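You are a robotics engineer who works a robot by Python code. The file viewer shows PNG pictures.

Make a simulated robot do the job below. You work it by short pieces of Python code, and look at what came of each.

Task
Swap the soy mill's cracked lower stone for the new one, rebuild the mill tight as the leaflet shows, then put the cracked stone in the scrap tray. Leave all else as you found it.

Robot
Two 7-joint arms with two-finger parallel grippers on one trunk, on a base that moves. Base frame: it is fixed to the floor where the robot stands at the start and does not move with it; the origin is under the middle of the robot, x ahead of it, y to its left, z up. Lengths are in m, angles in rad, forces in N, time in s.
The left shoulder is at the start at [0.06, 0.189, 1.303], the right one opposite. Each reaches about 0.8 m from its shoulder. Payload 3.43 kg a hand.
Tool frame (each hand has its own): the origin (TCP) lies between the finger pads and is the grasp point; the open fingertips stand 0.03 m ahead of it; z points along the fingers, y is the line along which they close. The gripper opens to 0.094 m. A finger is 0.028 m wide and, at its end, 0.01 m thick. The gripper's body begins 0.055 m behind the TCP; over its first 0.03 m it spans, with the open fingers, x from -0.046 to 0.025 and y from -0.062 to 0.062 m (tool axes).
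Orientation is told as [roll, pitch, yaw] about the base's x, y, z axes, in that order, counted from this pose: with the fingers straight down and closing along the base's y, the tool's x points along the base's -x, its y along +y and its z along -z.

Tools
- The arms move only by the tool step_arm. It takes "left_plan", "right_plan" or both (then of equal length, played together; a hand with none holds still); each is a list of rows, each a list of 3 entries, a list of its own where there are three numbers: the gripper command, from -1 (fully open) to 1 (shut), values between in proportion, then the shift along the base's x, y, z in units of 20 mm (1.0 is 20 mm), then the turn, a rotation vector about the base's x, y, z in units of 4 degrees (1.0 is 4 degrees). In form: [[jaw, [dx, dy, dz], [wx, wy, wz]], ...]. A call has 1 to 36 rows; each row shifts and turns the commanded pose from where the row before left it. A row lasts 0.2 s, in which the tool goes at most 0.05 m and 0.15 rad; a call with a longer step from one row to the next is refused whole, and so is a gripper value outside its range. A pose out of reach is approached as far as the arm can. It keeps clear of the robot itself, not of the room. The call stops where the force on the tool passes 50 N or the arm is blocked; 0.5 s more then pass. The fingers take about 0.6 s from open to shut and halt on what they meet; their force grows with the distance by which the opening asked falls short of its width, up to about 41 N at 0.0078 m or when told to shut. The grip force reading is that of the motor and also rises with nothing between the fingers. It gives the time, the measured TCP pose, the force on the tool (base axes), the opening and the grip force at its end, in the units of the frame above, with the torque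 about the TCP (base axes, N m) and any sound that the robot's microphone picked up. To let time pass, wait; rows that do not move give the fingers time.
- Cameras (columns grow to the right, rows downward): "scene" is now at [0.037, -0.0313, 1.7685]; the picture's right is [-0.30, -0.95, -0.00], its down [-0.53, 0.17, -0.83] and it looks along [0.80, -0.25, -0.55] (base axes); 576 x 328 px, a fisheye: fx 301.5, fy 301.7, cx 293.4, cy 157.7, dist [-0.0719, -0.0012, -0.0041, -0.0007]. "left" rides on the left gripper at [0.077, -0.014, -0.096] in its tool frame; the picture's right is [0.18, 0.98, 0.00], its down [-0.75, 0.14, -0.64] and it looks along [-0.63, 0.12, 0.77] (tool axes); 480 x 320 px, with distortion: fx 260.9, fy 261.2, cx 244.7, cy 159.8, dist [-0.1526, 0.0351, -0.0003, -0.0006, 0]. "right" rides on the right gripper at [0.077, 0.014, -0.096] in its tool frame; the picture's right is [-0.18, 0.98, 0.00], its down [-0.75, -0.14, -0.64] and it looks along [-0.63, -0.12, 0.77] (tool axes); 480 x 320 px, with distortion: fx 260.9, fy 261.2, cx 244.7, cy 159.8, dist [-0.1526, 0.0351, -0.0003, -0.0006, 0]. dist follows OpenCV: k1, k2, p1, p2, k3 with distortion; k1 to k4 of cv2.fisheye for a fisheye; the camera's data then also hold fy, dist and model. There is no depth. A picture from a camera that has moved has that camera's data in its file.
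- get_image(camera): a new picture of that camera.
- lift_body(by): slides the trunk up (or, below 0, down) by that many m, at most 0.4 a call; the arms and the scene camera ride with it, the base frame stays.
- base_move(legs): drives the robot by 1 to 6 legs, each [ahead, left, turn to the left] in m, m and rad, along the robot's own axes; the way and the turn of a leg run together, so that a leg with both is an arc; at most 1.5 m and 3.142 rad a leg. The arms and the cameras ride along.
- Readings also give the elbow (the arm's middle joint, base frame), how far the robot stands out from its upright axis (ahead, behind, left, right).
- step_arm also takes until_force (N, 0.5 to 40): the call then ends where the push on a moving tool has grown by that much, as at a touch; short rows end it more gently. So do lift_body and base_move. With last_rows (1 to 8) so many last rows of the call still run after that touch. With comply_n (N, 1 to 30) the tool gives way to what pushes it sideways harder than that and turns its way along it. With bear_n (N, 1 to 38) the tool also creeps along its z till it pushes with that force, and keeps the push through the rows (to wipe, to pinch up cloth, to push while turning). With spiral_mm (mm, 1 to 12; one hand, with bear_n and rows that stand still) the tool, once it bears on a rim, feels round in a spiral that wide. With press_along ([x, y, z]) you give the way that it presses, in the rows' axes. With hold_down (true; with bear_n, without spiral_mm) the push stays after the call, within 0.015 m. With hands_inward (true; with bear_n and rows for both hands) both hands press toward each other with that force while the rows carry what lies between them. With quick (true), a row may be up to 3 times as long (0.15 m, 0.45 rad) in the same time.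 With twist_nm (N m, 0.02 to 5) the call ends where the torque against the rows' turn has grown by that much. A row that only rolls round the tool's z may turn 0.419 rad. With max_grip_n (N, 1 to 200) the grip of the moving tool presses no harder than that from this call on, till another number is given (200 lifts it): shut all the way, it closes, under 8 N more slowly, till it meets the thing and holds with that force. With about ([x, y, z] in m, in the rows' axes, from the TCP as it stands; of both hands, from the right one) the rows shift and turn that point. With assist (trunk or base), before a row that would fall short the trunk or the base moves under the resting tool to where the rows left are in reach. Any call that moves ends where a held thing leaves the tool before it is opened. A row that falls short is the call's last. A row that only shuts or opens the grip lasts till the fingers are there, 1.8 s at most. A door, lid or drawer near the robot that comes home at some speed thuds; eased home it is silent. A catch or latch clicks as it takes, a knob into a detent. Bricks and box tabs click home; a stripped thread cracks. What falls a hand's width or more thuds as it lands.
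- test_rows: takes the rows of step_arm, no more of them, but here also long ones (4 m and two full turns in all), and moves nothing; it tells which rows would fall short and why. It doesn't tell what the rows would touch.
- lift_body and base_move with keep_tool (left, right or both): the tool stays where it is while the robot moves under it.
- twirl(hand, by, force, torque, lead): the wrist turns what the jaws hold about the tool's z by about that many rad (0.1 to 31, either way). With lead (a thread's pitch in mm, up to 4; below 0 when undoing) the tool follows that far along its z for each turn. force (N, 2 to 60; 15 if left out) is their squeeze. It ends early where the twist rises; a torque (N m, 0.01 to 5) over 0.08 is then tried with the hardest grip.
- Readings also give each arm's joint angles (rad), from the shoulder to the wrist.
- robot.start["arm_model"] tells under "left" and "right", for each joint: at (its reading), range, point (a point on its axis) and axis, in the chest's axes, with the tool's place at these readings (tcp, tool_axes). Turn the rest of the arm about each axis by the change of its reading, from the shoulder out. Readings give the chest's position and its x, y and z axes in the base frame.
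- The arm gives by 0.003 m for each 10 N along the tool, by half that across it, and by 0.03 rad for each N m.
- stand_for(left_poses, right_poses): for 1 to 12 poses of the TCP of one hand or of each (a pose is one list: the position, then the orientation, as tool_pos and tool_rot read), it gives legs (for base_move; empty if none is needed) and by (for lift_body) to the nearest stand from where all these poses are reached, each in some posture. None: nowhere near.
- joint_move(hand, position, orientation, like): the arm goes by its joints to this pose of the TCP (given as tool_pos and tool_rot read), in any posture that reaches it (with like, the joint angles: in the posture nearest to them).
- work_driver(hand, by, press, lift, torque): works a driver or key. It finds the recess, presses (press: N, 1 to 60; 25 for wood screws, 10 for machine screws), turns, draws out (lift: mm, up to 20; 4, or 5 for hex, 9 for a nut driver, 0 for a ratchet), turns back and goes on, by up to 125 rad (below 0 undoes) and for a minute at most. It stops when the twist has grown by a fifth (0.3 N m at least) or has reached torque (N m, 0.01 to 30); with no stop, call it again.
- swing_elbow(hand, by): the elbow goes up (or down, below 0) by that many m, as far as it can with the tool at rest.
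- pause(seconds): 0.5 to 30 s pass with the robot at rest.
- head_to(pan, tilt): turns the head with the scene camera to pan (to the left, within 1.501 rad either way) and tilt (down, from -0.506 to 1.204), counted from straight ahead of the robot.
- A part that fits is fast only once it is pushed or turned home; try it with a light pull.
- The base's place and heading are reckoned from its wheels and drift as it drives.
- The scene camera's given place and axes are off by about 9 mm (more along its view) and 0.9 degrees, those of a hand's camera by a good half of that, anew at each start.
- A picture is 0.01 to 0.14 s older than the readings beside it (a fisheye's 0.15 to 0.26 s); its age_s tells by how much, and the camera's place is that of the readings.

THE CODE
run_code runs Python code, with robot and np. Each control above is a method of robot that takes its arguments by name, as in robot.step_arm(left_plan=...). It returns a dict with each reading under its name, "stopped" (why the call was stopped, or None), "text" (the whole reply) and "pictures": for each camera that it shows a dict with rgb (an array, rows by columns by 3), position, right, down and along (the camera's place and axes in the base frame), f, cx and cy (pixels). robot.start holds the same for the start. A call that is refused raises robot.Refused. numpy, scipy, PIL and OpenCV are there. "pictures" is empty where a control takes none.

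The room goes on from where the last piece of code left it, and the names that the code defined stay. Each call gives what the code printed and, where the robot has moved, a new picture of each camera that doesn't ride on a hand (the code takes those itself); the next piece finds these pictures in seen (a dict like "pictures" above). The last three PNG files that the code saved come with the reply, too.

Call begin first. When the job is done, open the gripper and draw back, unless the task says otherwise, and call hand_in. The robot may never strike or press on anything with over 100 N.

Request:
begin()

```text
The code runs in /workdir/runs/start0.
time: 0.0
left_tool_pos: [0.4145, 0.0148, 1.1538]
left_tool_rot: [-0.002, 0.002, -0.001]
left_force: [0.1, -0.2, -0.1]
left_moment: [-0.02, 0.03, 0.01]
left_grip_width: 0.094
left_grip_force: 0.2
left_joint angles: [-0.457, 0.541, 0.052, 1.887, 0.0, 0.661, 0.457]
left_elbow: [0.2412, 0.0989, 1.551]
right_tool_pos: [0.2566, -0.3248, 1.1123]
right_tool_rot: [0.002, 0.002, -0.001]
right_force: [-0.1, 0.9, 0.5]
right_moment: [-0.01, -0.03, 0.0]
right_grip_width: 0.094
right_grip_force: 0.1
right_joint angles: [0.606, 0.059, 0.564, 2.241, 0.0, 0.278, -0.606]
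right_elbow: [0.1684, -0.264, 1.5728]
trunk travel left (down, up): [-0.875, 0.115]
robot x, y, heading: [-0.0014, 0.001, 0.007]
stands out: [0.468, 0.23, 0.275, 0.387]
chest position: [0.0014, -0.0012, 1.3029]
chest axes: [[1.0, 0.0, -0.0011], [0.0, 1.0, 0.0009], [0.0011, -0.0009, 1.0]]
head pan, tilt: [-0.302, 0.585]
at 0 s; pictures: scene
```

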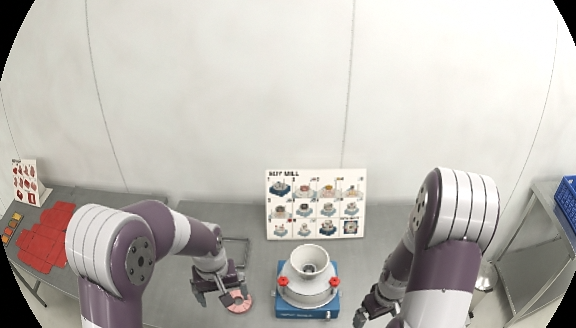

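```python
import numpy as np, cv2
from PIL import Image
print(robot.start.keys())
print(robot.start['arm_model'])
def save(p,name,s=2):
    im=Image.fromarray(p['rgb']); im=im.resize((im.width*s,im.height*s),Image.LANCZOS); im.save(name)
for c in ['scene','left','right']:
    r=robot.get_image(camera=c)
    p=r['pictures'][c]
    print(c,{k:v for k,v in p.items() if k!='rgb'})
    save(p,c+'.png',3 if c=='scene' else 2)
print(r.keys())
```

```text
dict_keys(['stopped', 'text', 'time', 'left_tool_pos', 'left_tool_rot', 'left_force', 'left_moment', 'left_grip_width', 'left_grip_force', 'left_joint angles', 'left_elbow', 'right_tool_pos', 'right_tool_rot', 'right_force', 'right_moment', 'right_grip_width', 'right_grip_force', 'right_joint angles', 'right_elbow', 'trunk travel left (down, up)', 'robot x, y, heading', 'stands out', 'chest position', 'chest axes', 'head pan, tilt', 'pictures', 'arm_model'])
{'left': {'at': [-0.45658, 0.54123, 0.05236, 1.88688, 0.0, 0.66096, 0.45658], 'range': [[-2.25147, 2.25147], [-0.31416, 2.70526], [-0.45379, 1.65806], [0.03491, 2.56563], [-2.86234, 2.86234], [-2.00713, 0.95993], [-3.00197, 3.00197]], 'point': [[0.0586, 0.1899, -0.0997], [0.0585, 0.19, 0.0003], [0.1318, 0.1541, 0.1365], [0.2372, 0.1023, 0.2488], [0.3095, 0.0668, 0.2019], [0.411, 0.0169, 0.0569], [0.4111, 0.0168, -0.0131]], 'axis': [[-0.0011, 0.0009, 1.0], [0.4409, 0.8975, -0.0003], [0.4409, 0.8975, -0.0003], [0.4409, 0.8975, -0.0003], [-0.552, 0.2715, 0.7884], [0.441, 0.8975, -0.0003], [-0.0014, 0.001, 1.0]], 'slides': [False, False, False, False, False, False, False], 'tcp': [0.4113, 0.0167, -0.1481], 'tool_axes': [[-1.0, 0.0, -0.0014], [0.0, 1.0, -0.001], [0.0014, -0.001, -1.0]]}, 'right': {'at': [0.60511, 0.05952, 0.56322, 2.24135, 0.00017, 0.27751, -0.60545], 'range':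 [[-2.25147, 2.25147], [-0.31416, 2.70526], [-0.45379, 1.65806], [0.03491, 2.56563], [-2.86234, 2.86234], [-2.00713, 0.95993], [-3.00197, 3.00197]], 'point': [[0.0586, -0.1877, -0.0994], [0.0585, -0.1877, 0.0006], [0.0661, -0.1929, 0.1591], [0.1653, -0.2615, 0.268], [0.2123, -0.294, 0.1944], [0.254, -0.3228, 0.0176], [0.254, -0.3229, -0.0524]], 'axis': [[0.0011, -0.0009, -1.0], [0.5689, 0.8224, -0.0001], [0.5689, 0.8224, -0.0001], [0.5689, 0.8224, -0.0001], [0.2264, -0.1567, -0.9613], [0.5691, 0.8223, 0.0], [0.0012, -0.0009, -1.0]], 'slides': [False, False, False, False, False, False, False], 'tcp': [0.2542, -0.323, -0.1874], 'tool_axes': [[-1.0, -0.0001, -0.0012], [-0.0001, 1.0, -0.0009], [0.0012, -0.0009, -1.0]]}}
scene {'position': array([ 0.037 , -0.0313,  1.7685]), 'right': array([-2.981e-01, -9.545e-01, -5.000e-04]), 'down': array([-0.5278,  0.1653, -0.8331]), 'along': array([ 0.7954, -0.2481, -0.5531]), 'f': 301.5, 'cx': 293.4, 'cy': 157.7, 'fy': 301.7, 'dist': array([-0.0719, -0.0012, -0.0041, -0.0007]), 'model': 'fisheye', 'age_s': 0.202}
left {'position': array([3.3630e-01, 6.0000e-04, 1.2478e+00]), 'right': array([-0.1836,  0.983 ,  0.0017]), 'down': array([0.7546, 0.1399, 0.6411]), 'along': array([ 0.6299,  0.1189, -0.7675]), 'f': 260.9, 'cx': 244.7, 'cy': 159.8, 'fy': 261.2, 'dist': array([-0.1526,  0.0351, -0.0003, -0.0006,  0.    ]), 'model': 'radial', 'age_s': 0.035}
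right {'position': array([ 0.1816, -0.3103,  1.21  ]), 'right': array([0.1837, 0.983 , 0.0019]), 'down': array([ 0.7544, -0.1422,  0.6409]), 'along': array([ 0.6302, -0.1162, -0.7677]), 'f': 260.9, 'cx': 244.7, 'cy': 159.8, 'fy': 261.2, 'dist': array([-0.1526,  0.0351, -0.0003, -0.0006,  0.    ]), 'model': 'radial', 'age_s': 0.033}
dict_keys(['stopped', 'text', 'taken', 'pictures'])
at 0 s; pictures: scene.png, left.png, right.png
```

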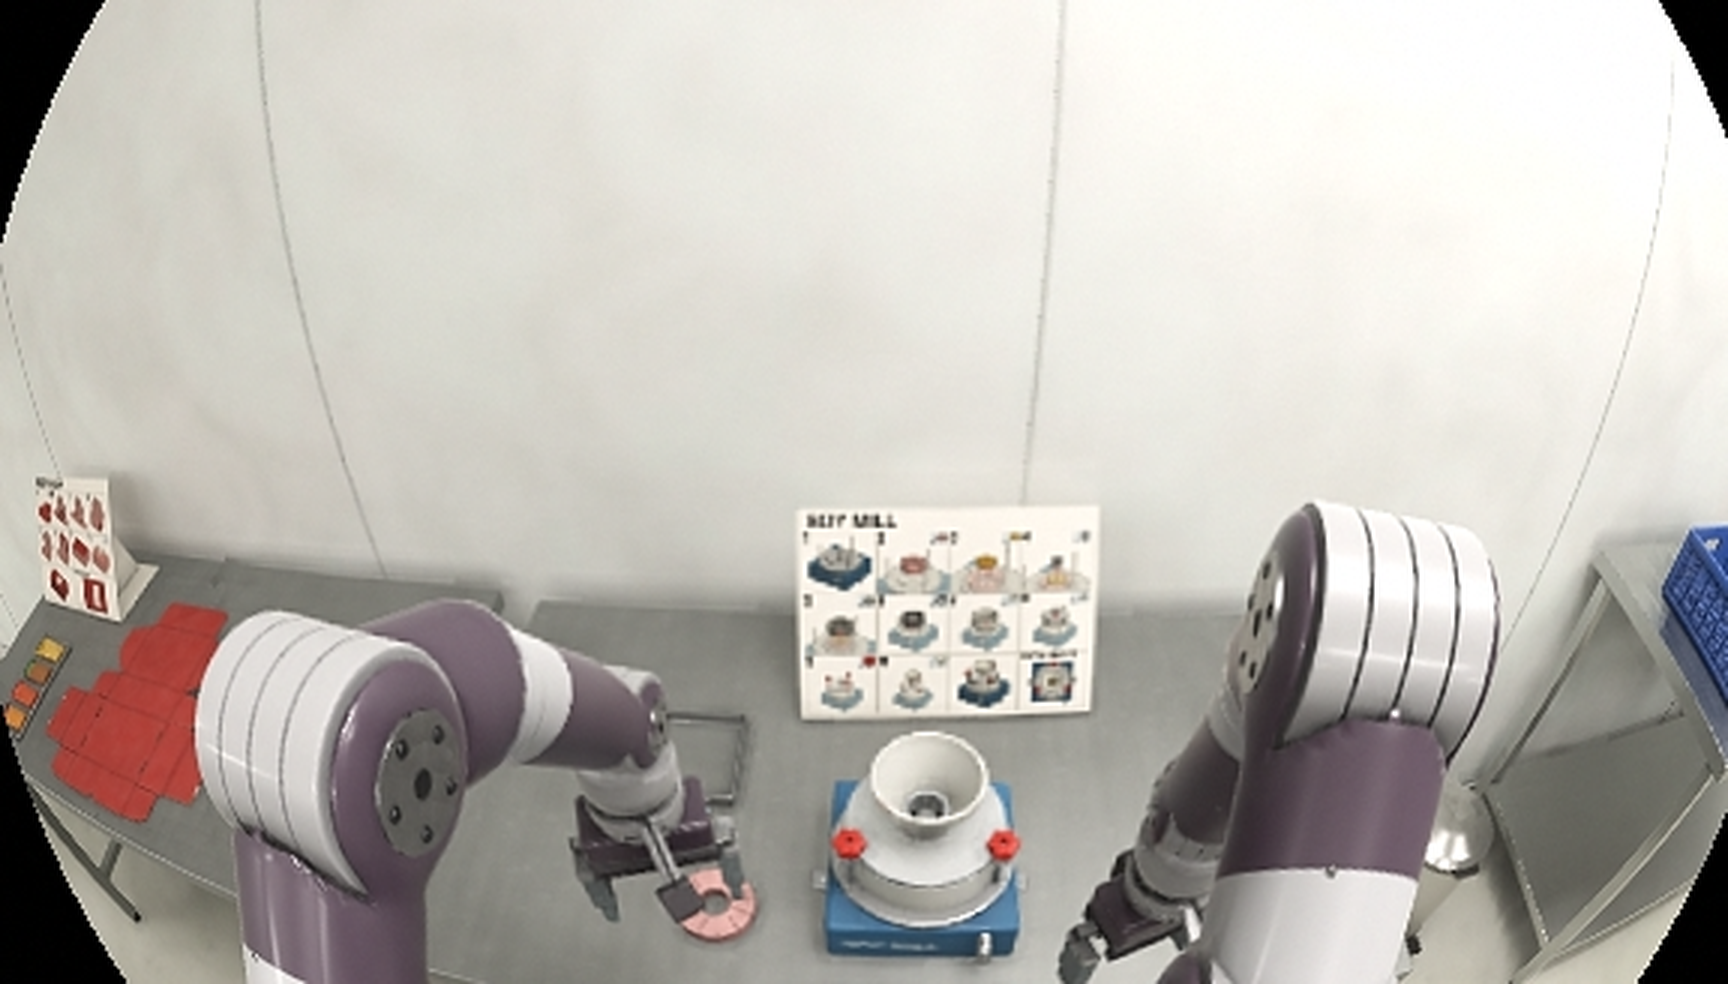

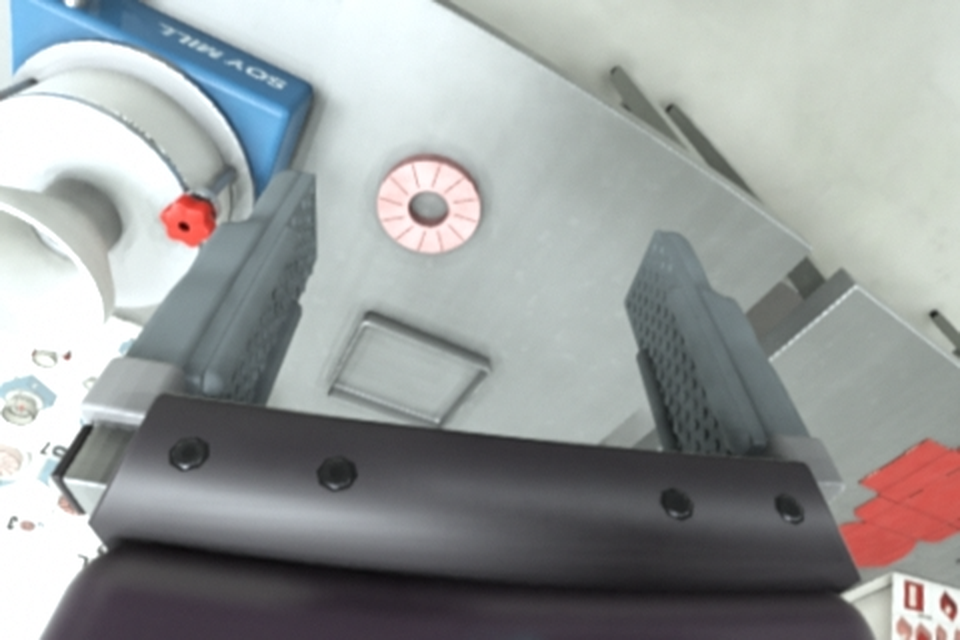

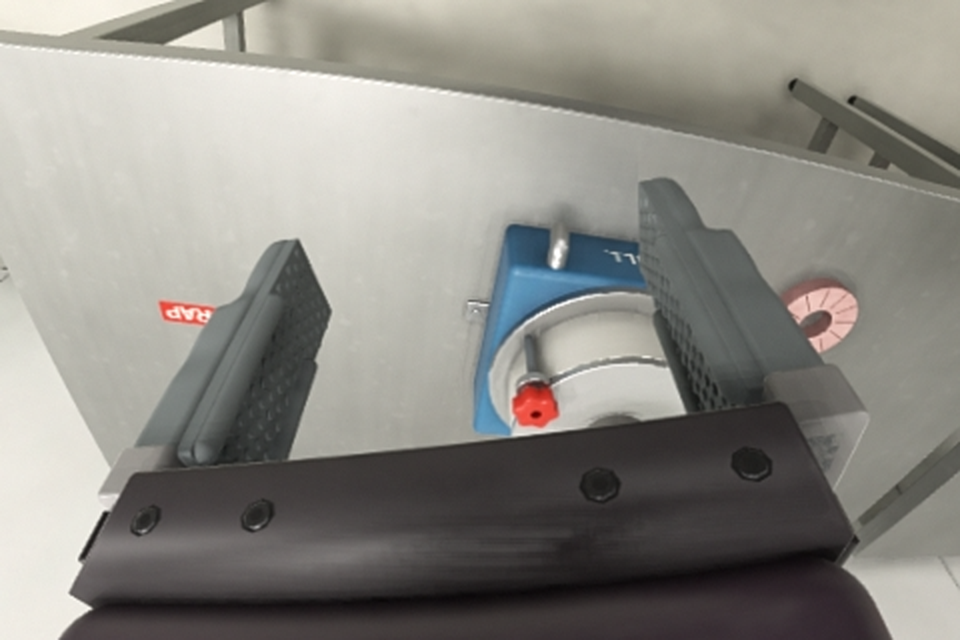

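```python
from scipy.spatial.transform import Rotation as Rot
import time, pickle
R0=np.array([[-1,0,0],[0,1,0],[0,0,-1.]])
def rpy2R(r): return Rot.from_euler('xyz',r).as_matrix()@R0
def R2rpy(R): return Rot.from_matrix(R@R0.T).as_euler('xyz')
def K(p): return np.array([[p['f'],0,p['cx']],[0,p.get('fy',p['f']),p['cy']],[0,0,1.]])
def camR(p): return np.array([p['right'],p['down'],p['along']]).T
def ray(p,u,v):
    pt=np.array([[[u,v]]],float)
    if p['model']=='fisheye': n=cv2.fisheye.undistortPoints(pt,K(p),np.array(p['dist'],float))[0,0]
    else: n=cv2.undistortPointsIter(pt,K(p),np.array(p['dist'],float),None,None,(3,100,1e-9))[0,0]
    d=camR(p)@np.array([n[0],n[1],1]); return d/np.linalg.norm(d)
def onz(p,u,v,z):
    d=ray(p,u,v); o=np.array(p['position']); return o+d*(z-o[2])/d[2]
def proj(p,P):
    P=np.atleast_2d(np.array(P,float)); c=(P-p['position'])@camR(p)
    if p['model']=='fisheye': return cv2.fisheye.projectPoints(c[None],np.zeros(3),np.zeros(3),K(p),np.array(p['dist'],float))[0][0]
    return cv2.projectPoints(c,np.zeros(3),np.zeros(3),K(p),np.array(p['dist'],float))[0][:,0]
def tri(obs):
    A=np.zeros((3,3));b=np.zeros(3)
    for p,u,v in obs:
        d=ray(p,u,v);M=np.eye(3)-np.outer(d,d);A+=M;b+=M@p['position']
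    X=np.linalg.solve(A,b)
    return X,[np.round(proj(p,X)[0]-[u,v],1) for p,u,v in obs]
def pic(c): return robot.get_image(camera=c)['pictures'][c]
def crop(p,name,box,s=4):
    im=Image.fromarray(p['rgb']).crop(box); im=im.resize((im.width*s,im.height*s),Image.BICUBIC); im.save(name)
S0=pic('scene');L0=pic('left');Rr0=pic('right')
r=robot.head_to(pan=-0.35,tilt=0.95)
print(r['text'])
S1=pic('scene'); save(S1,'s1.png',3)
print(tri([(S0,309,268),(S1,300,100)]))
print('stone',tri([(S0,238,301),(L0,214.5,102.5),(Rr0,409,159)]))
print('knobL',tri([(S0,283,281),(L0,92.5,113)]))
print('knobR',tri([(S0,334.5,282),(Rr0,267.5,205)]))
```

```text
time: 1.2
left_tool_pos: [0.4146, 0.0145, 1.1541]
left_tool_rot: [0.0, 0.002, -0.001]
left_force: [0.0, 0.2, -0.4]
left_moment: [0.0, -0.02, 0.0]
left_grip_width: 0.094
left_grip_force: 0.1
left_joint angles: [-0.457, 0.543, 0.052, 1.885, 0.0, 0.663, 0.457]
left_elbow: [0.2412, 0.0989, 1.551]
right_tool_pos: [0.2565, -0.325, 1.1123]
right_tool_rot: [0.002, 0.002, -0.001]
right_force: [0.6, 0.0, 0.0]
right_moment: [-0.02, -0.01, -0.02]
right_grip_width: 0.094
right_grip_force: 0.1
right_joint angles: [0.606, 0.061, 0.562, 2.241, 0.0, 0.279, -0.607]
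right_elbow: [0.1684, -0.264, 1.5728]
trunk travel left (down, up): [-0.875, 0.115]
robot x, y, heading: [-0.0014, 0.001, 0.007]
stands out: [0.468, 0.23, 0.275, 0.387]
chest position: [0.0014, -0.0012, 1.3029]
chest axes: [[1.0, 0.0, -0.0011], [0.0, 1.0, 0.0009], [0.0011, -0.0009, 1.0]]
head pan, tilt: [-0.349, 0.949]
(array([ 0.13914244, -0.07549223,  1.61176971]), [array([3.2, 0. ]), array([-3.4,  0. ])])
stone (array([ 0.59543378, -0.00552973,  0.78386169]), [array([3.3, 1.5]), array([3. , 5.9]), array([ 1.3, -1.1])])
knobL (array([ 0.51731214, -0.15013314,  0.98941587]), [array([0.6, 1.7]), array([-0. ,  4.8])])
knobR (array([ 0.51122118, -0.32670761,  0.92567214]), [array([ 1.7, -1.9]), array([ 3.8, -3.5])])
at 1 s; pictures: scene, s1.png
```

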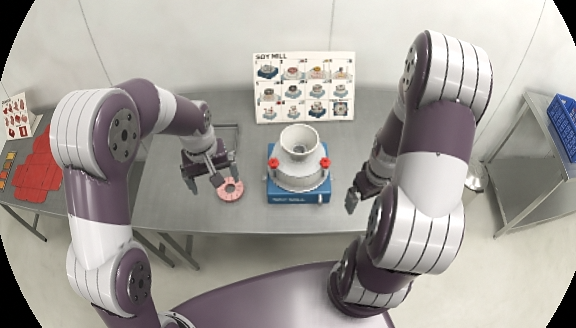

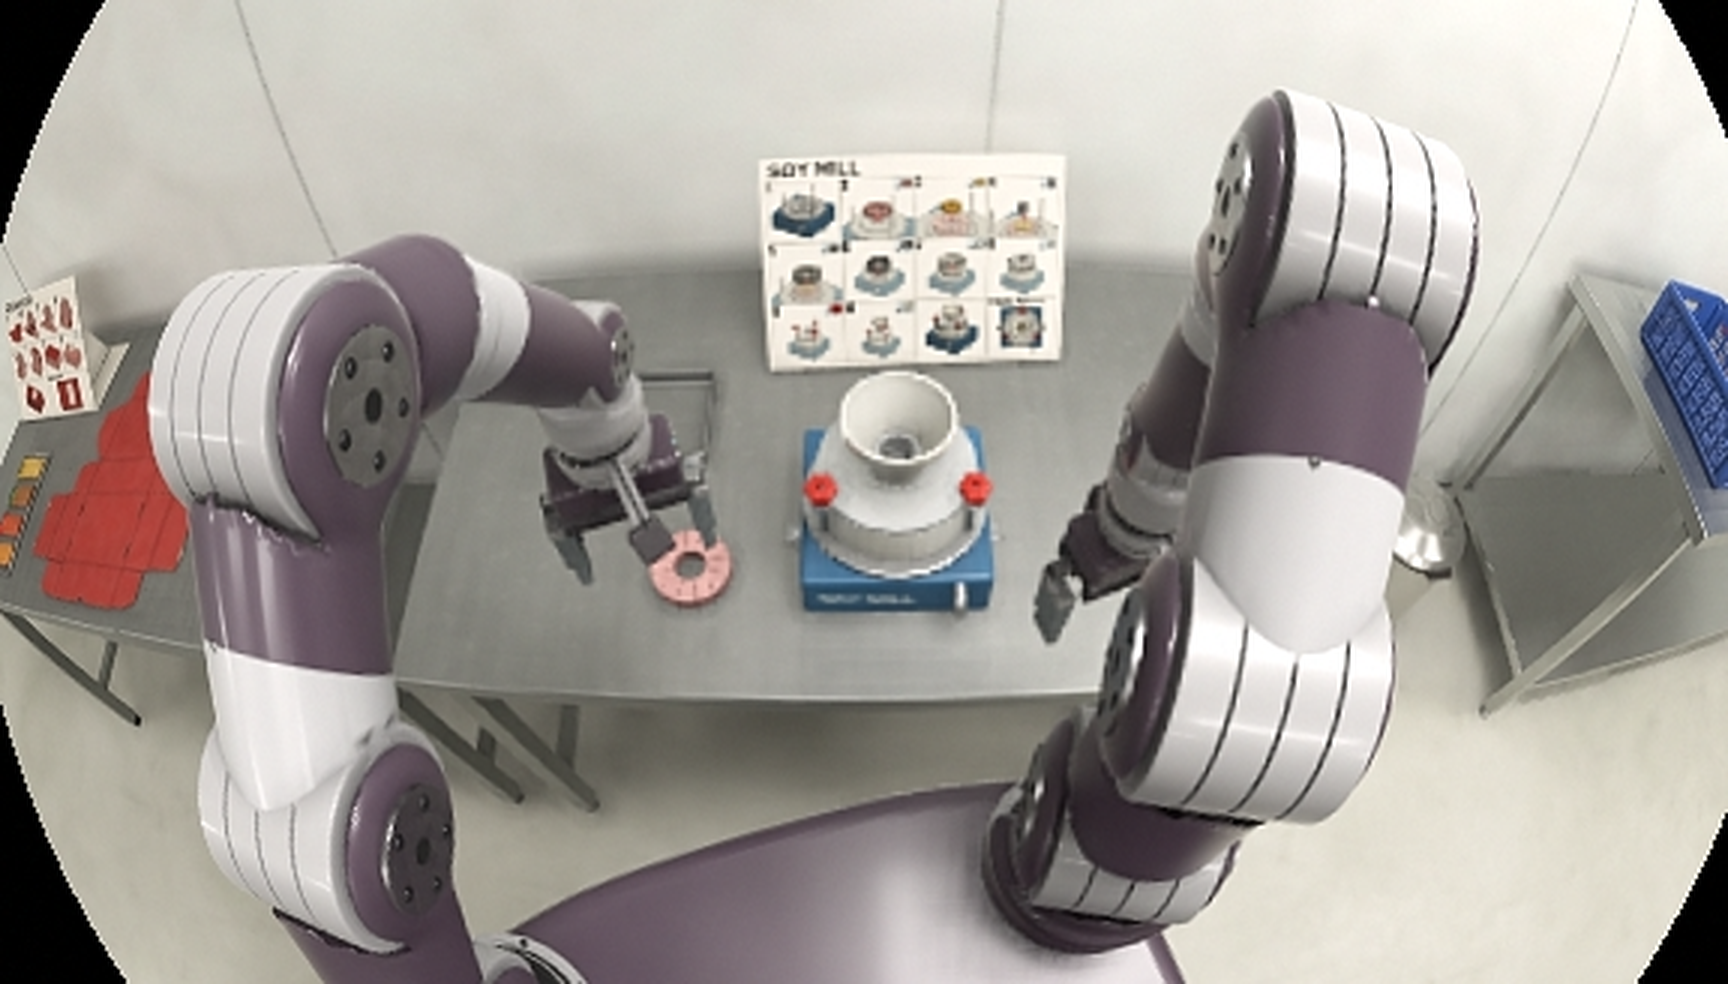

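```python
for n,(u,v) in dict(leafBL=(256.5,123.5),leafBR=(353,120),millFL=(268,203),millFR=(330,203),edgeL=(133,227),edgeM=(290,234),edgeR=(365,231),stone=(230,190),trayBR=(238,123),back=(290,88)).items():
    print(n,onz(S1,u,v,0.80).round(3))
print(tri([(S1,230,188),(L0,214.5,102.5),(Rr0,409,159)]))
print(tri([(S1,273.5,162.5),(L0,92.5,113)]))
print(tri([(S1,325.5,162.5),(Rr0,267.5,205)]))
print('scrap',onz(Rr0,90,156,0.8))
ST={}
def upd(r):
    for k,v in r.items():
        if k not in('pictures','text'): ST[k]=v
    return r
upd(r)
JAW={'left':-1.,'right':-1.}
def pose(h): return np.array(ST[h+'_tool_pos'],float),rpy2R(ST[h+'_tool_rot'])
def brief(h,r=None):
    s=f"t={ST['time']} {h} pos={np.round(ST[h+'_tool_pos'],4)} rot={np.round(ST[h+'_tool_rot'],3)} F={ST[h+'_force']} M={ST[h+'_moment']} w={ST[h+'_grip_width']} gf={ST[h+'_grip_force']}"
    if r is not None and r['stopped']: s+=' STOP:'+str(r['stopped'])
    if r is not None:
        for l in r['text'].split('\n'):
            if not any(l.startswith(k) for k in ['time','left_','right_','trunk travel','robot x','stands out','chest','head pan']): s+='\n   | '+l
    print(s)
def rows_to(h,P=None,R=None,jaw=None,v=0.03,w=0.12,n=None):
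    p0,Rc=pose(h)
    d=np.zeros(3) if P is None else np.array(P,float)-p0
    rv=np.zeros(3) if R is None else Rot.from_matrix(R@Rc.T).as_rotvec()
    if n is None: n=int(max(1,np.ceil(np.linalg.norm(d)/v),np.ceil(np.linalg.norm(rv)/w)))
    j=JAW[h] if jaw is None else jaw
    return [[float(j),(d/n/0.02).tolist(),(rv/n/np.radians(4)).tolist()] for _ in range(n)]
def step(h,rows,q=False,**kw):
    for i in range(0,len(rows),36):
        r=upd(robot.step_arm(**{h+'_plan':rows[i:i+36]},**kw))
        JAW[h]=rows[min(i+35,len(rows)-1)][0]
        if r['stopped']: break
    if not q or r['stopped']: brief(h,r)
    return r
def go(h,P=None,rpy=None,R=None,jaw=None,v=0.03,w=0.12,q=False,**kw):
    if rpy is not None: R=rpy2R(rpy)
    return step(h,rows_to(h,P,R,jaw,v,w),q=q,**kw)
def test(h,P=None,rpy=None,R=None):
    if rpy is not None: R=rpy2R(rpy)
    r=robot.test_rows(**{h+'_plan':rows_to(h,P,R,None,0.06,0.2)[:36]}); print(r['text']); return r
def rel(h,d,**kw): return go(h,pose(h)[0]+np.array(d),**kw)
def grip(h,jaw,n=4,**kw): return step(h,[[jaw,[0,0,0],[0,0,0]]]*n,**kw)
def jw(width): return float(np.clip(1-2*width/0.094,-1,1))
print(r['stands out'])
```

```text
leafBL [ 0.864 -0.172  0.8  ]
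leafBR [ 0.744 -0.566  0.8  ]
millFL [ 0.494 -0.108  0.8  ]
millFR [ 0.419 -0.311  0.8  ]
edgeL [0.552 0.415 0.8  ]
edgeM [ 0.358 -0.141  0.8  ]
edgeR [ 0.276 -0.381  0.8  ]
stone [0.589 0.007 0.8  ]
trayBR [ 0.896 -0.099  0.8  ]
back [ 1.028 -0.38   0.8  ]
(array([ 0.595482  , -0.00543337,  0.78474526]), [array([3.6, 1.6]), array([3. , 6.2]), array([ 1.6, -0.9])])
(array([ 0.5127774 , -0.14761164,  0.99448142]), [array([0.4, 1.5]), array([-0.5,  4. ])])
(array([ 0.51313806, -0.32746725,  0.92380944]), [array([ 1.5, -1.9]), array([ 3.4, -3.5])])
scrap [ 0.44678345 -0.69454692  0.8       ]
[0.468, 0.23, 0.275, 0.387]
at 1 s; pictures: none, as the robot has not moved
```

```python
for z in [0.95,1.0,1.03,1.06,1.09]:
    print(z,'hop',onz(S1,299.5,138.5,z).round(3),onz(S1,280,138.5,z).round(3),'knobs',onz(S1,273.5,162.5,z).round(3),onz(S1,325.5,162.5,z).round(3),'leafTL',onz(S1,253.5,53,z).round(3),onz(S1,355,52,z).round(3))
CAM={'left':np.array([0.077,-0.014,-0.096]),'right':np.array([0.077,0.014,-0.096])}
R=rpy2R([0,-0.6,-0.33]); print(R)
test('right',[0.60,-0.30,1.22],rpy=[0,-0.6,-0.33])
```

```text
0.95 hop [ 0.612 -0.267  0.95 ] [ 0.634 -0.206  0.95 ] knobs [ 0.549 -0.155  0.95 ] [ 0.492 -0.31   0.95 ] leafTL [ 1.164 -0.251  0.95 ] [ 1.018 -0.702  0.95 ]
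1.0 hop [ 0.574 -0.252  1.   ] [ 0.595 -0.194  1.   ] knobs [ 0.515 -0.147  1.   ] [ 0.462 -0.292  1.   ] leafTL [ 1.091 -0.237  1.   ] [ 0.954 -0.659  1.   ]
1.03 hop [ 0.551 -0.243  1.03 ] [ 0.572 -0.188  1.03 ] knobs [ 0.494 -0.142  1.03 ] [ 0.444 -0.282  1.03 ] leafTL [ 1.047 -0.228  1.03 ] [ 0.916 -0.633  1.03 ]
1.06 hop [ 0.529 -0.234  1.06 ] [ 0.548 -0.181  1.06 ] knobs [ 0.474 -0.138  1.06 ] [ 0.425 -0.271  1.06 ] leafTL [ 1.003 -0.22   1.06 ] [ 0.878 -0.607  1.06 ]
1.09 hop [ 0.506 -0.225  1.09 ] [ 0.524 -0.174  1.09 ] knobs [ 0.454 -0.133  1.09 ] [ 0.407 -0.26   1.09 ] leafTL [ 0.96  -0.212  1.09 ] [ 0.84  -0.582  1.09 ]
[[-7.80802439e-01  3.24043028e-01  5.34175689e-01]
 [ 2.67444252e-01  9.46042344e-01 -1.82968457e-01]
 [-5.64642473e-01  1.38777878e-17 -8.25335615e-01]]
every row is in reach
at 1 s; pictures: scene
```

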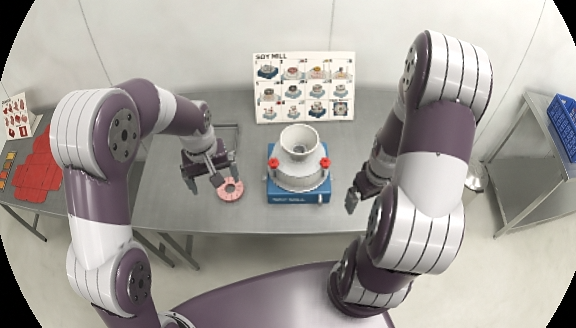

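```python
go('right',[0.30,-0.33,1.24])
go('right',[0.42,-0.28,1.24],rpy=[0,0,-0.33])
A1=pic('right')
go('right',[0.66,-0.30,1.22],rpy=[0,-0.7,-0.33])
A2=pic('right')
def show(p,name,s=2,box=None):
    im=Image.fromarray(p['rgb'])
    if box: im=im.crop(box)
    im=im.resize((im.width*s,im.height*s),Image.BICUBIC).rotate(180); im.save(name)
save(A1,'a1.png');show(A2,'a2.png',3)
```

```text
t=3.3 right pos=[ 0.3011 -0.329   1.2417] rot=[ 0.002  0.002 -0.001] F=[0.2, 0.5, -0.9] M=[0.04, 0.02, -0.01] w=0.094 gf=0.1
   | right joints allow a turn about the tool's z of: [3.491, -2.443]
t=4.9 right pos=[ 0.4193 -0.2787  1.2402] rot=[-0.006 -0.002 -0.326] F=[-0.1, -0.3, -0.1] M=[-0.01, 0.0, 0.02] w=0.094 gf=0.1
   | right joints allow a turn about the tool's z of: [2.793, -2.967]
t=7.1 right pos=[ 0.6579 -0.3019  1.2208] rot=[ 0.012 -0.694 -0.335] F=[-0.6, 0.3, -0.3] M=[-0.02, 0.01, 0.0] w=0.094 gf=0.0
   | right joints allow a turn about the tool's z of: [2.618, -3.491]
at 7 s; pictures: scene, a1.png, a2.png
```

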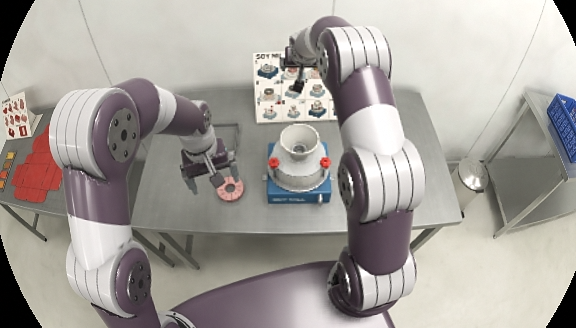

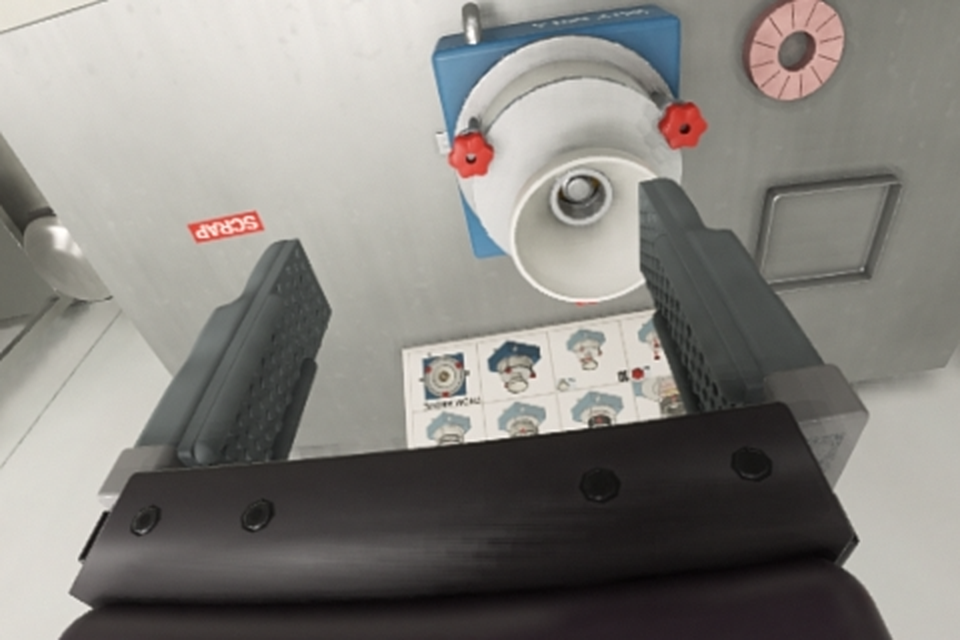

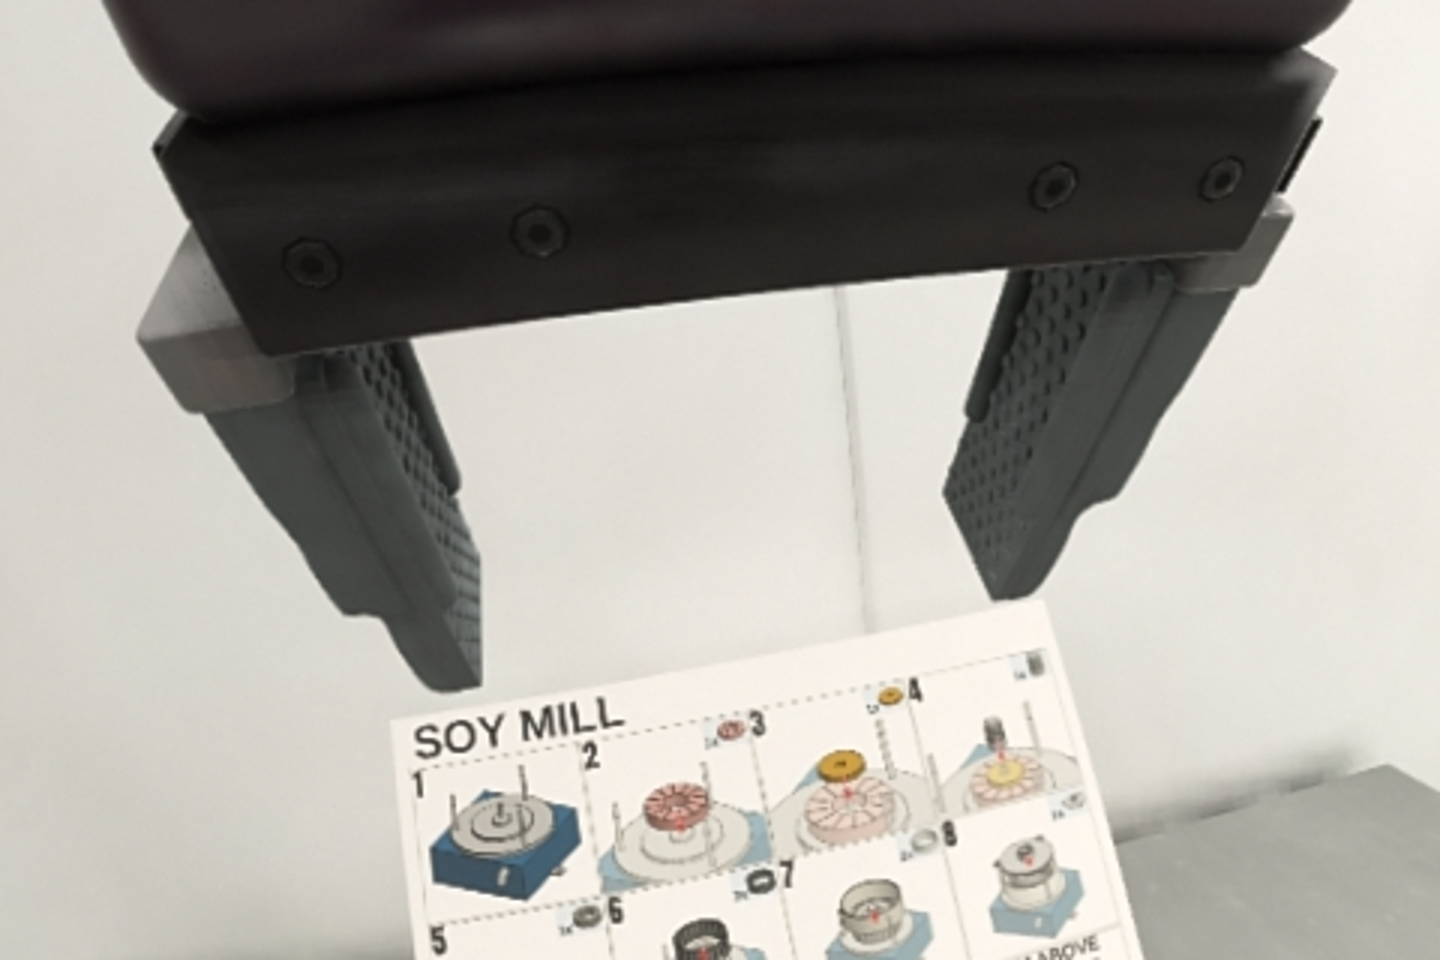

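```python
def u180(x,y,s=3): return (480-x/s-0.5,320-y/s-0.5)
print(tri([(A2,*u180(390,720)),(S1,253.5,53)]))
print(tri([(A2,*u180(1044,600)),(S1,355,52)]))
print(tri([(A1,201,174),(S1,353,120)]))
print('stone',tri([(A1,398,24.5),(L0,214.5,102.5),(Rr0,409,159)]))
print('knobR',tri([(A1,235.5,79),(Rr0,267.5,205),(S1,325.5,162.5)]))
print('knobL',tri([(A1,342,64),(L0,92.5,113),(S1,273.5,162.5)]))
print('scrap',onz(A1,113,113,0.8))
go('right',[0.70,-0.335,1.19],rpy=[0,-0.3,-0.33])
A3=pic('right');show(A3,'a3.png',3)
```

```text
(array([ 1.07976226, -0.2397865 ,  1.01321733]), [array([ 2.1, -3. ]), array([ 1. , -1.3])])
(array([ 0.84279117, -0.58884874,  1.07892441]), [array([3., 3.]), array([0.9, 1.6])])
(array([ 0.52920287, -0.40712439,  1.08109396]), [array([ 0.3, -2.3]), array([ 0.2, -1. ])])
stone (array([ 0.58771653, -0.01472011,  0.79001024]), [array([ 0.4, -2.3]), array([-1.4,  3.3]), array([-0.5, -1.4])])
knobR (array([ 0.49361124, -0.32669097,  0.94295627]), [array([5.8, 0.8]), array([ 3.4, -2.4]), array([ 4.2, -0.6])])
knobL (array([ 0.5443828 , -0.1683433 ,  0.94665846]), [array([ 4.8, -1.5]), array([4.3, 3.6]), array([4.4, 0.4])])
scrap [ 0.45977691 -0.66945121  0.8       ]
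t=8.4 right pos=[ 0.6924 -0.3289  1.1945] rot=[-0.001 -0.374 -0.329] F=[1.1, 0.0, -0.3] M=[0.02, 0.03, 0.0] w=0.094 gf=0.0
   | right hand out of reach, approached as far as the arm can: row 4 (row 4: joint 6 at its end (1 is at the shoulder); short by 0.011 m and 0.07 rad)
   | right joints allow a turn about the tool's z of: [2.793, -3.142]
at 8 s; pictures: scene, a3.png
```

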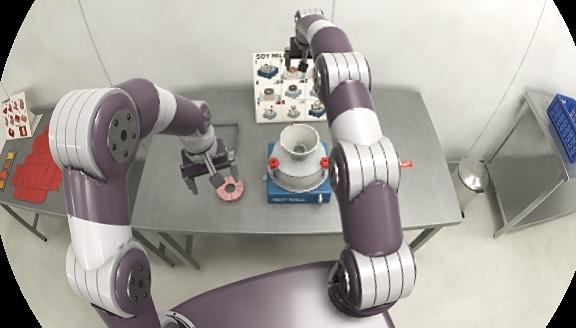

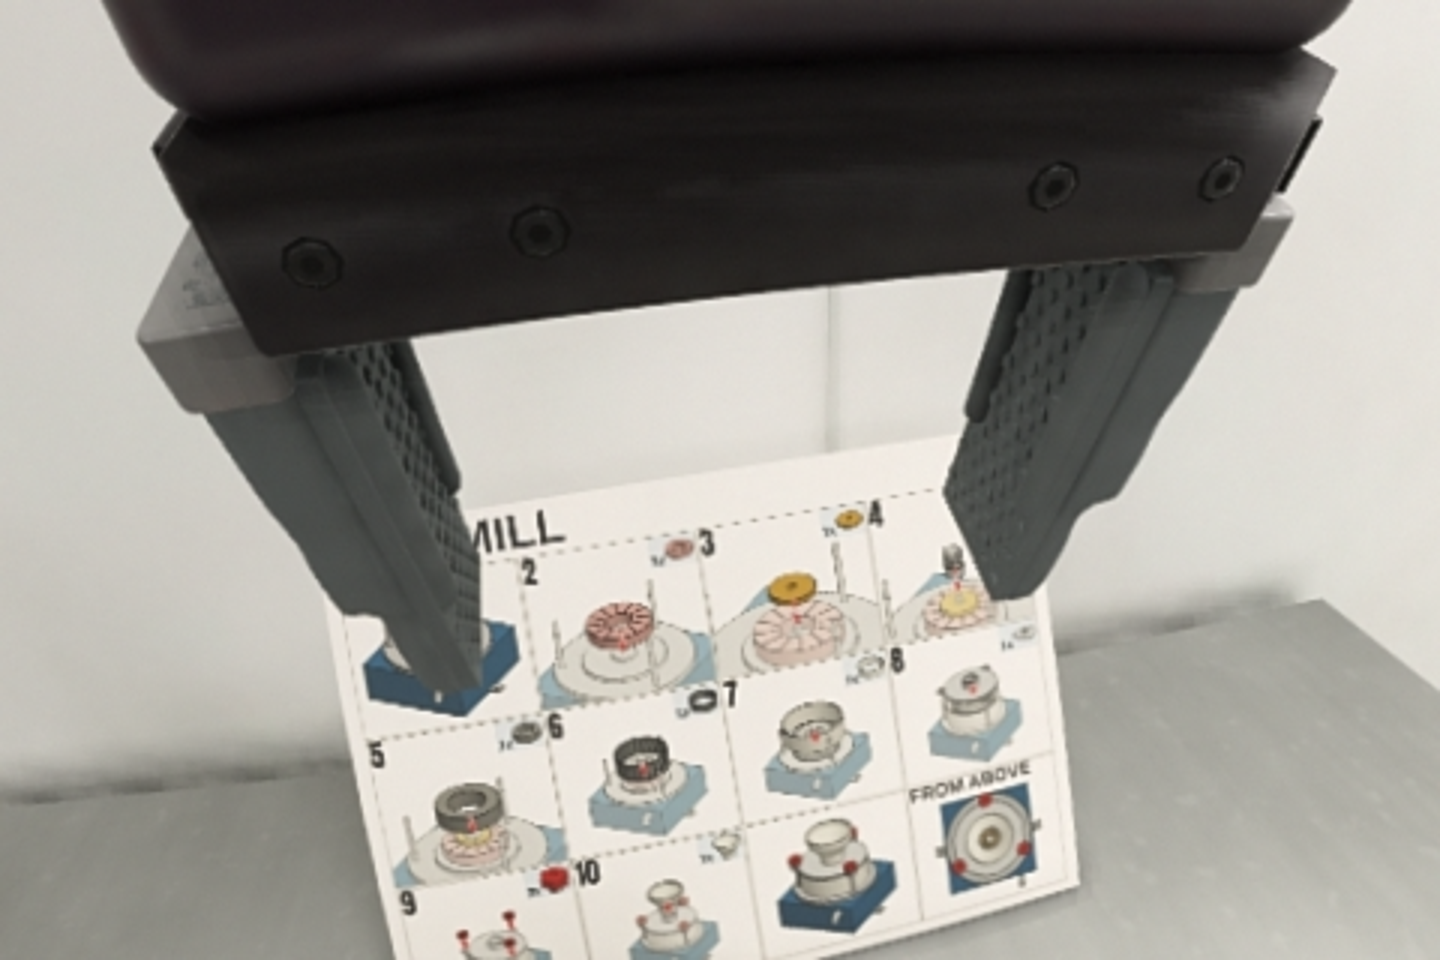

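```python
print(tri([(A2,*u180(1044,600)),(S1,355,52)]))
print('n4',tri([(A2,*u180(890,695)),(A3,*u180(849,519))]))
print('st2',tri([(A2,*u180(730,729)),(A3,*u180(679,549))]))
print('BR',tri([(A1,201,174),(A3,*u180(1079,886))]))
print(onz(A3,*u180(1079,886),0.79))
test('right',[0.78,-0.38,1.08],rpy=[0,-0.75,-0.33])
test('right',[0.80,-0.38,1.02],rpy=[0,-0.75,-0.33])
```

```text
(array([ 0.84279117, -0.58884874,  1.07892441]), [array([3., 3.]), array([0.9, 1.6])])
n4 (array([ 0.88939782, -0.51571978,  1.0225338 ]), [array([-0.2,  0.1]), array([ 0.2, -0. ])])
st2 (array([ 0.91840633, -0.42311743,  1.02202204]), [array([-0.5,  0. ]), array([0.6, 0. ])])
BR (array([ 0.74407979, -0.60713069,  0.78127553]), [array([ 0.5, -0.4]), array([-0.6,  0.7])])
[ 0.74103093 -0.59908736  0.79      ]
right hand would fall short: row 3 (row 3: the arm is stretched; short by 0.036 m and 0.087 rad; no clear posture reaches the last pose from here; it does with the base 0.1 m ahead and 0.0 to the left; with assist the robot looks for a place from which the rows are in reach)
right hand would fall short: row 3, 4 (row 3: the arm is stretched; short by 0.055 m and 0.105 rad; no clear posture reaches the last pose from here; it does with the base 0.1 m ahead and 0.0 to the left; with assist the robot looks for a place from which the rows are in reach)
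at 8 s; pictures: scene
```

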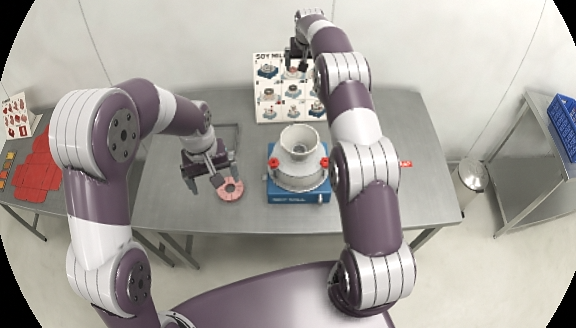

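```python
go('right',[0.42,-0.25,1.22],rpy=[0,0,0])
go('left',[0.36,0.25,1.22],rpy=[0,0,0])
r=upd(robot.head_to(pan=0,tilt=1.2)); 
r=upd(robot.base_move(legs=[[0,0,-0.34]])); print(r['text'])
S2=pic('scene');save(S2,'s2.png',3)
```

```text
t=10.8 right pos=[ 0.4205 -0.2488  1.2211] rot=[-0.003 -0.006 -0.005] F=[0.8, 0.2, -0.6] M=[0.05, -0.01, -0.01] w=0.094 gf=0.0
   | right joints allow a turn about the tool's z of: [3.142, -2.793]
t=13.7 left pos=[0.3589 0.2501 1.219 ] rot=[-0.002  0.002 -0.001] F=[-0.6, 0.1, -1.2] M=[-0.04, 0.02, -0.01] w=0.094 gf=0.0
   | left joints allow a turn about the tool's z of: [2.793, -3.142]
time: 16.6
left_tool_pos: [0.4231, 0.1121, 1.2189]
left_tool_rot: [0.0, 0.002, -0.348]
left_force: [0.1, 0.3, 0.0]
left_moment: [-0.03, 0.01, -0.04]
left_grip_width: 0.094
left_grip_force: 0.0
left_joint angles: [0.201, 0.175, 0.066, 2.178, -0.002, 0.723, -0.199]
left_elbow: [0.2184, 0.1446, 1.604]
right_tool_pos: [0.3099, -0.3774, 1.2214]
right_tool_rot: [-0.001, -0.002, -0.35]
right_force: [0.6, -0.6, -0.2]
right_moment: [-0.02, 0.0, -0.01]
right_grip_width: 0.094
right_grip_force: 0.0
right_joint angles: [0.168, 0.208, 0.288, 1.808, 0.0, 0.836, -0.164]
right_elbow: [0.1122, -0.266, 1.5826]
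trunk travel left (down, up): [-0.875, 0.115]
robot x, y, heading: [0.0011, 0.0035, -0.346]
stands out: [0.467, 0.265, 0.312, 0.311]
chest position: [0.0023, -0.0, 1.3023]
chest axes: [[0.9404, -0.34, -0.0013], [0.34, 0.9404, -0.0004], [0.0013, -0.0001, 1.0]]
head pan, tilt: [0.0, 1.199]
at 17 s; pictures: scene, s2.png
```

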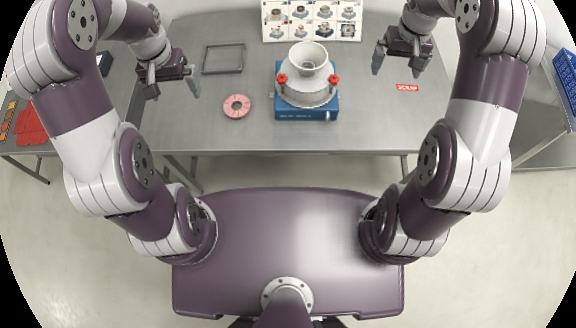

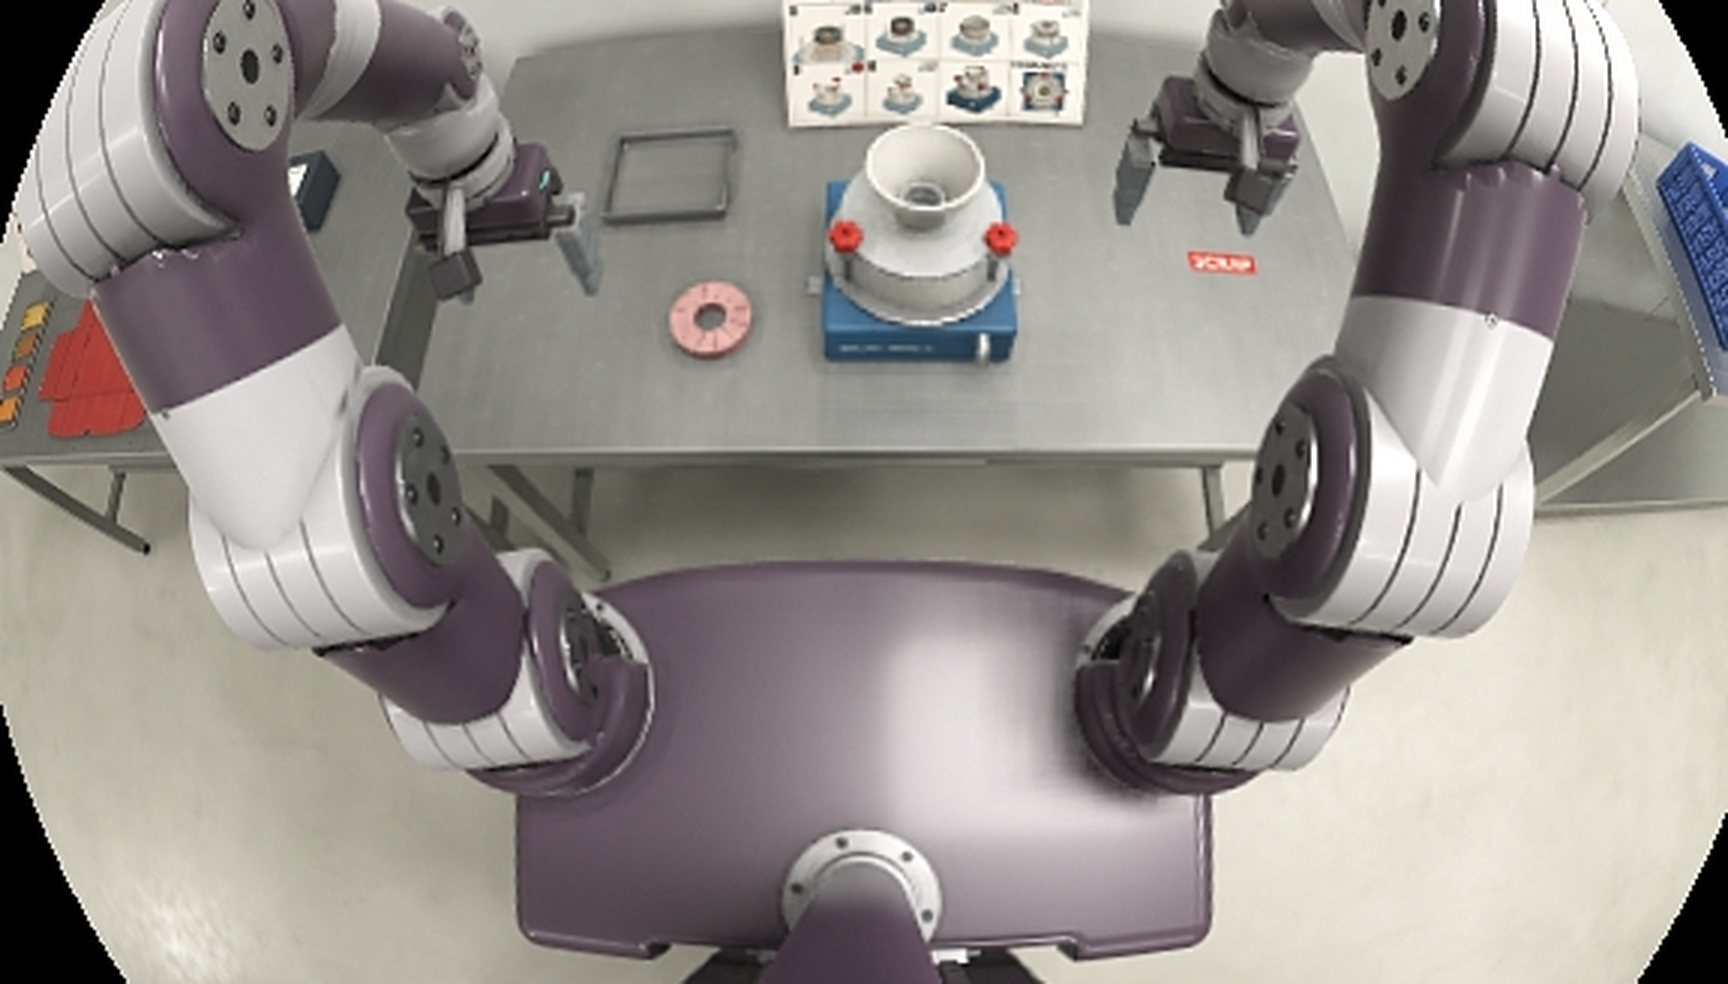

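```python
r=upd(robot.base_move(legs=[[0.10,0,0]])); print(r['text'])
r=upd(robot.head_to(pan=0,tilt=1.0))
TH=-0.34
Rt=Rot.from_euler('z',TH).as_matrix()
def W(n,t,z): return Rt@np.array([n,t,z])
def T(P): return Rt.T@np.array(P)
print(T([0.918,-0.423,1.022]),T([0.889,-0.516,1.022]),T([0.744,-0.607,0.781]))
test('right',W(0.84,-0.12,1.10),rpy=[0,-0.7,TH])
```

```text
time: 18.4
left_tool_pos: [0.5178, 0.0779, 1.2195]
left_tool_rot: [0.001, 0.002, -0.348]
left_force: [-0.4, 0.4, -0.4]
left_moment: [0.01, -0.01, 0.0]
left_grip_width: 0.094
left_grip_force: 0.1
left_joint angles: [0.201, 0.173, 0.066, 2.182, -0.002, 0.723, -0.201]
left_elbow: [0.3137, 0.1077, 1.6067]
right_tool_pos: [0.4045, -0.4128, 1.2215]
right_tool_rot: [0.001, -0.002, -0.35]
right_force: [0.1, -0.5, 0.0]
right_moment: [0.01, -0.01, -0.04]
right_grip_width: 0.094
right_grip_force: 0.0
right_joint angles: [0.169, 0.204, 0.288, 1.812, 0.0, 0.836, -0.164]
right_elbow: [0.2115, -0.2997, 1.5821]
trunk travel left (down, up): [-0.875, 0.115]
robot x, y, heading: [0.099, -0.0348, -0.353]
stands out: [0.466, 0.261, 0.312, 0.312]
chest position: [0.0975, -0.035, 1.3038]
chest axes: [[0.9406, -0.3396, -0.0013], [0.3396, 0.9406, 0.0], [0.0012, -0.0004, 1.0]]
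head pan, tilt: [0.0, 1.199]
[ 1.00651382 -0.09264407  1.022     ] [ 1.01018824 -0.18999138  1.022     ] [ 0.90383614 -0.32413769  0.781     ]
every row is in reach
at 20 s; pictures: scene
```

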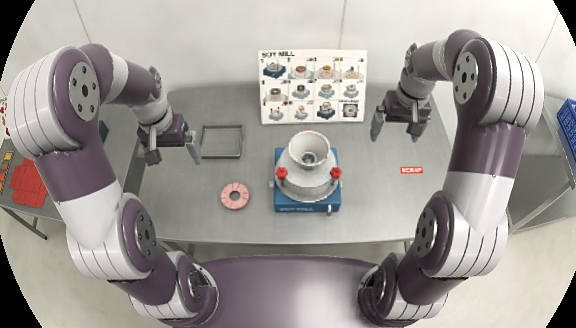

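```python
go('right',W(0.70,-0.18,1.22),rpy=[0,-0.5,TH],q=True)
go('right',W(0.88,-0.20,1.10),rpy=[0,-0.6,TH])
B1=pic('right');show(B1,'b1.png',3)
go('right',W(0.88,-0.04,1.10),rpy=[0,-0.6,TH])
B2=pic('right');show(B2,'b2.png',3)
```

```text
t=24.4 right pos=[ 0.7566 -0.4762  1.107 ] rot=[ 0.002 -0.594 -0.338] F=[0.9, -0.1, 0.4] M=[-0.04, 0.0, 0.0] w=0.094 gf=0.0
   | right hand out of reach, approached as far as the arm can: row 8 (row 8: the arm is stretched; short by 0.012 m and 0.0 rad)
   | right joints allow a turn about the tool's z of: [2.967, -2.967]
t=25.4 right pos=[ 0.7696 -0.4351  1.1035] rot=[ 0.002 -0.598 -0.336] F=[0.4, -0.2, 0.3] M=[-0.01, 0.0, -0.01] w=0.094 gf=0.0
   | right hand out of reach, approached as far as the arm can: row 2 (row 2: the arm is stretched; short by 0.009 m and 0.0 rad)
   | right joints allow a turn about the tool's z of: [2.793, -2.967]
at 25 s; pictures: scene, b1.png, b2.png
```

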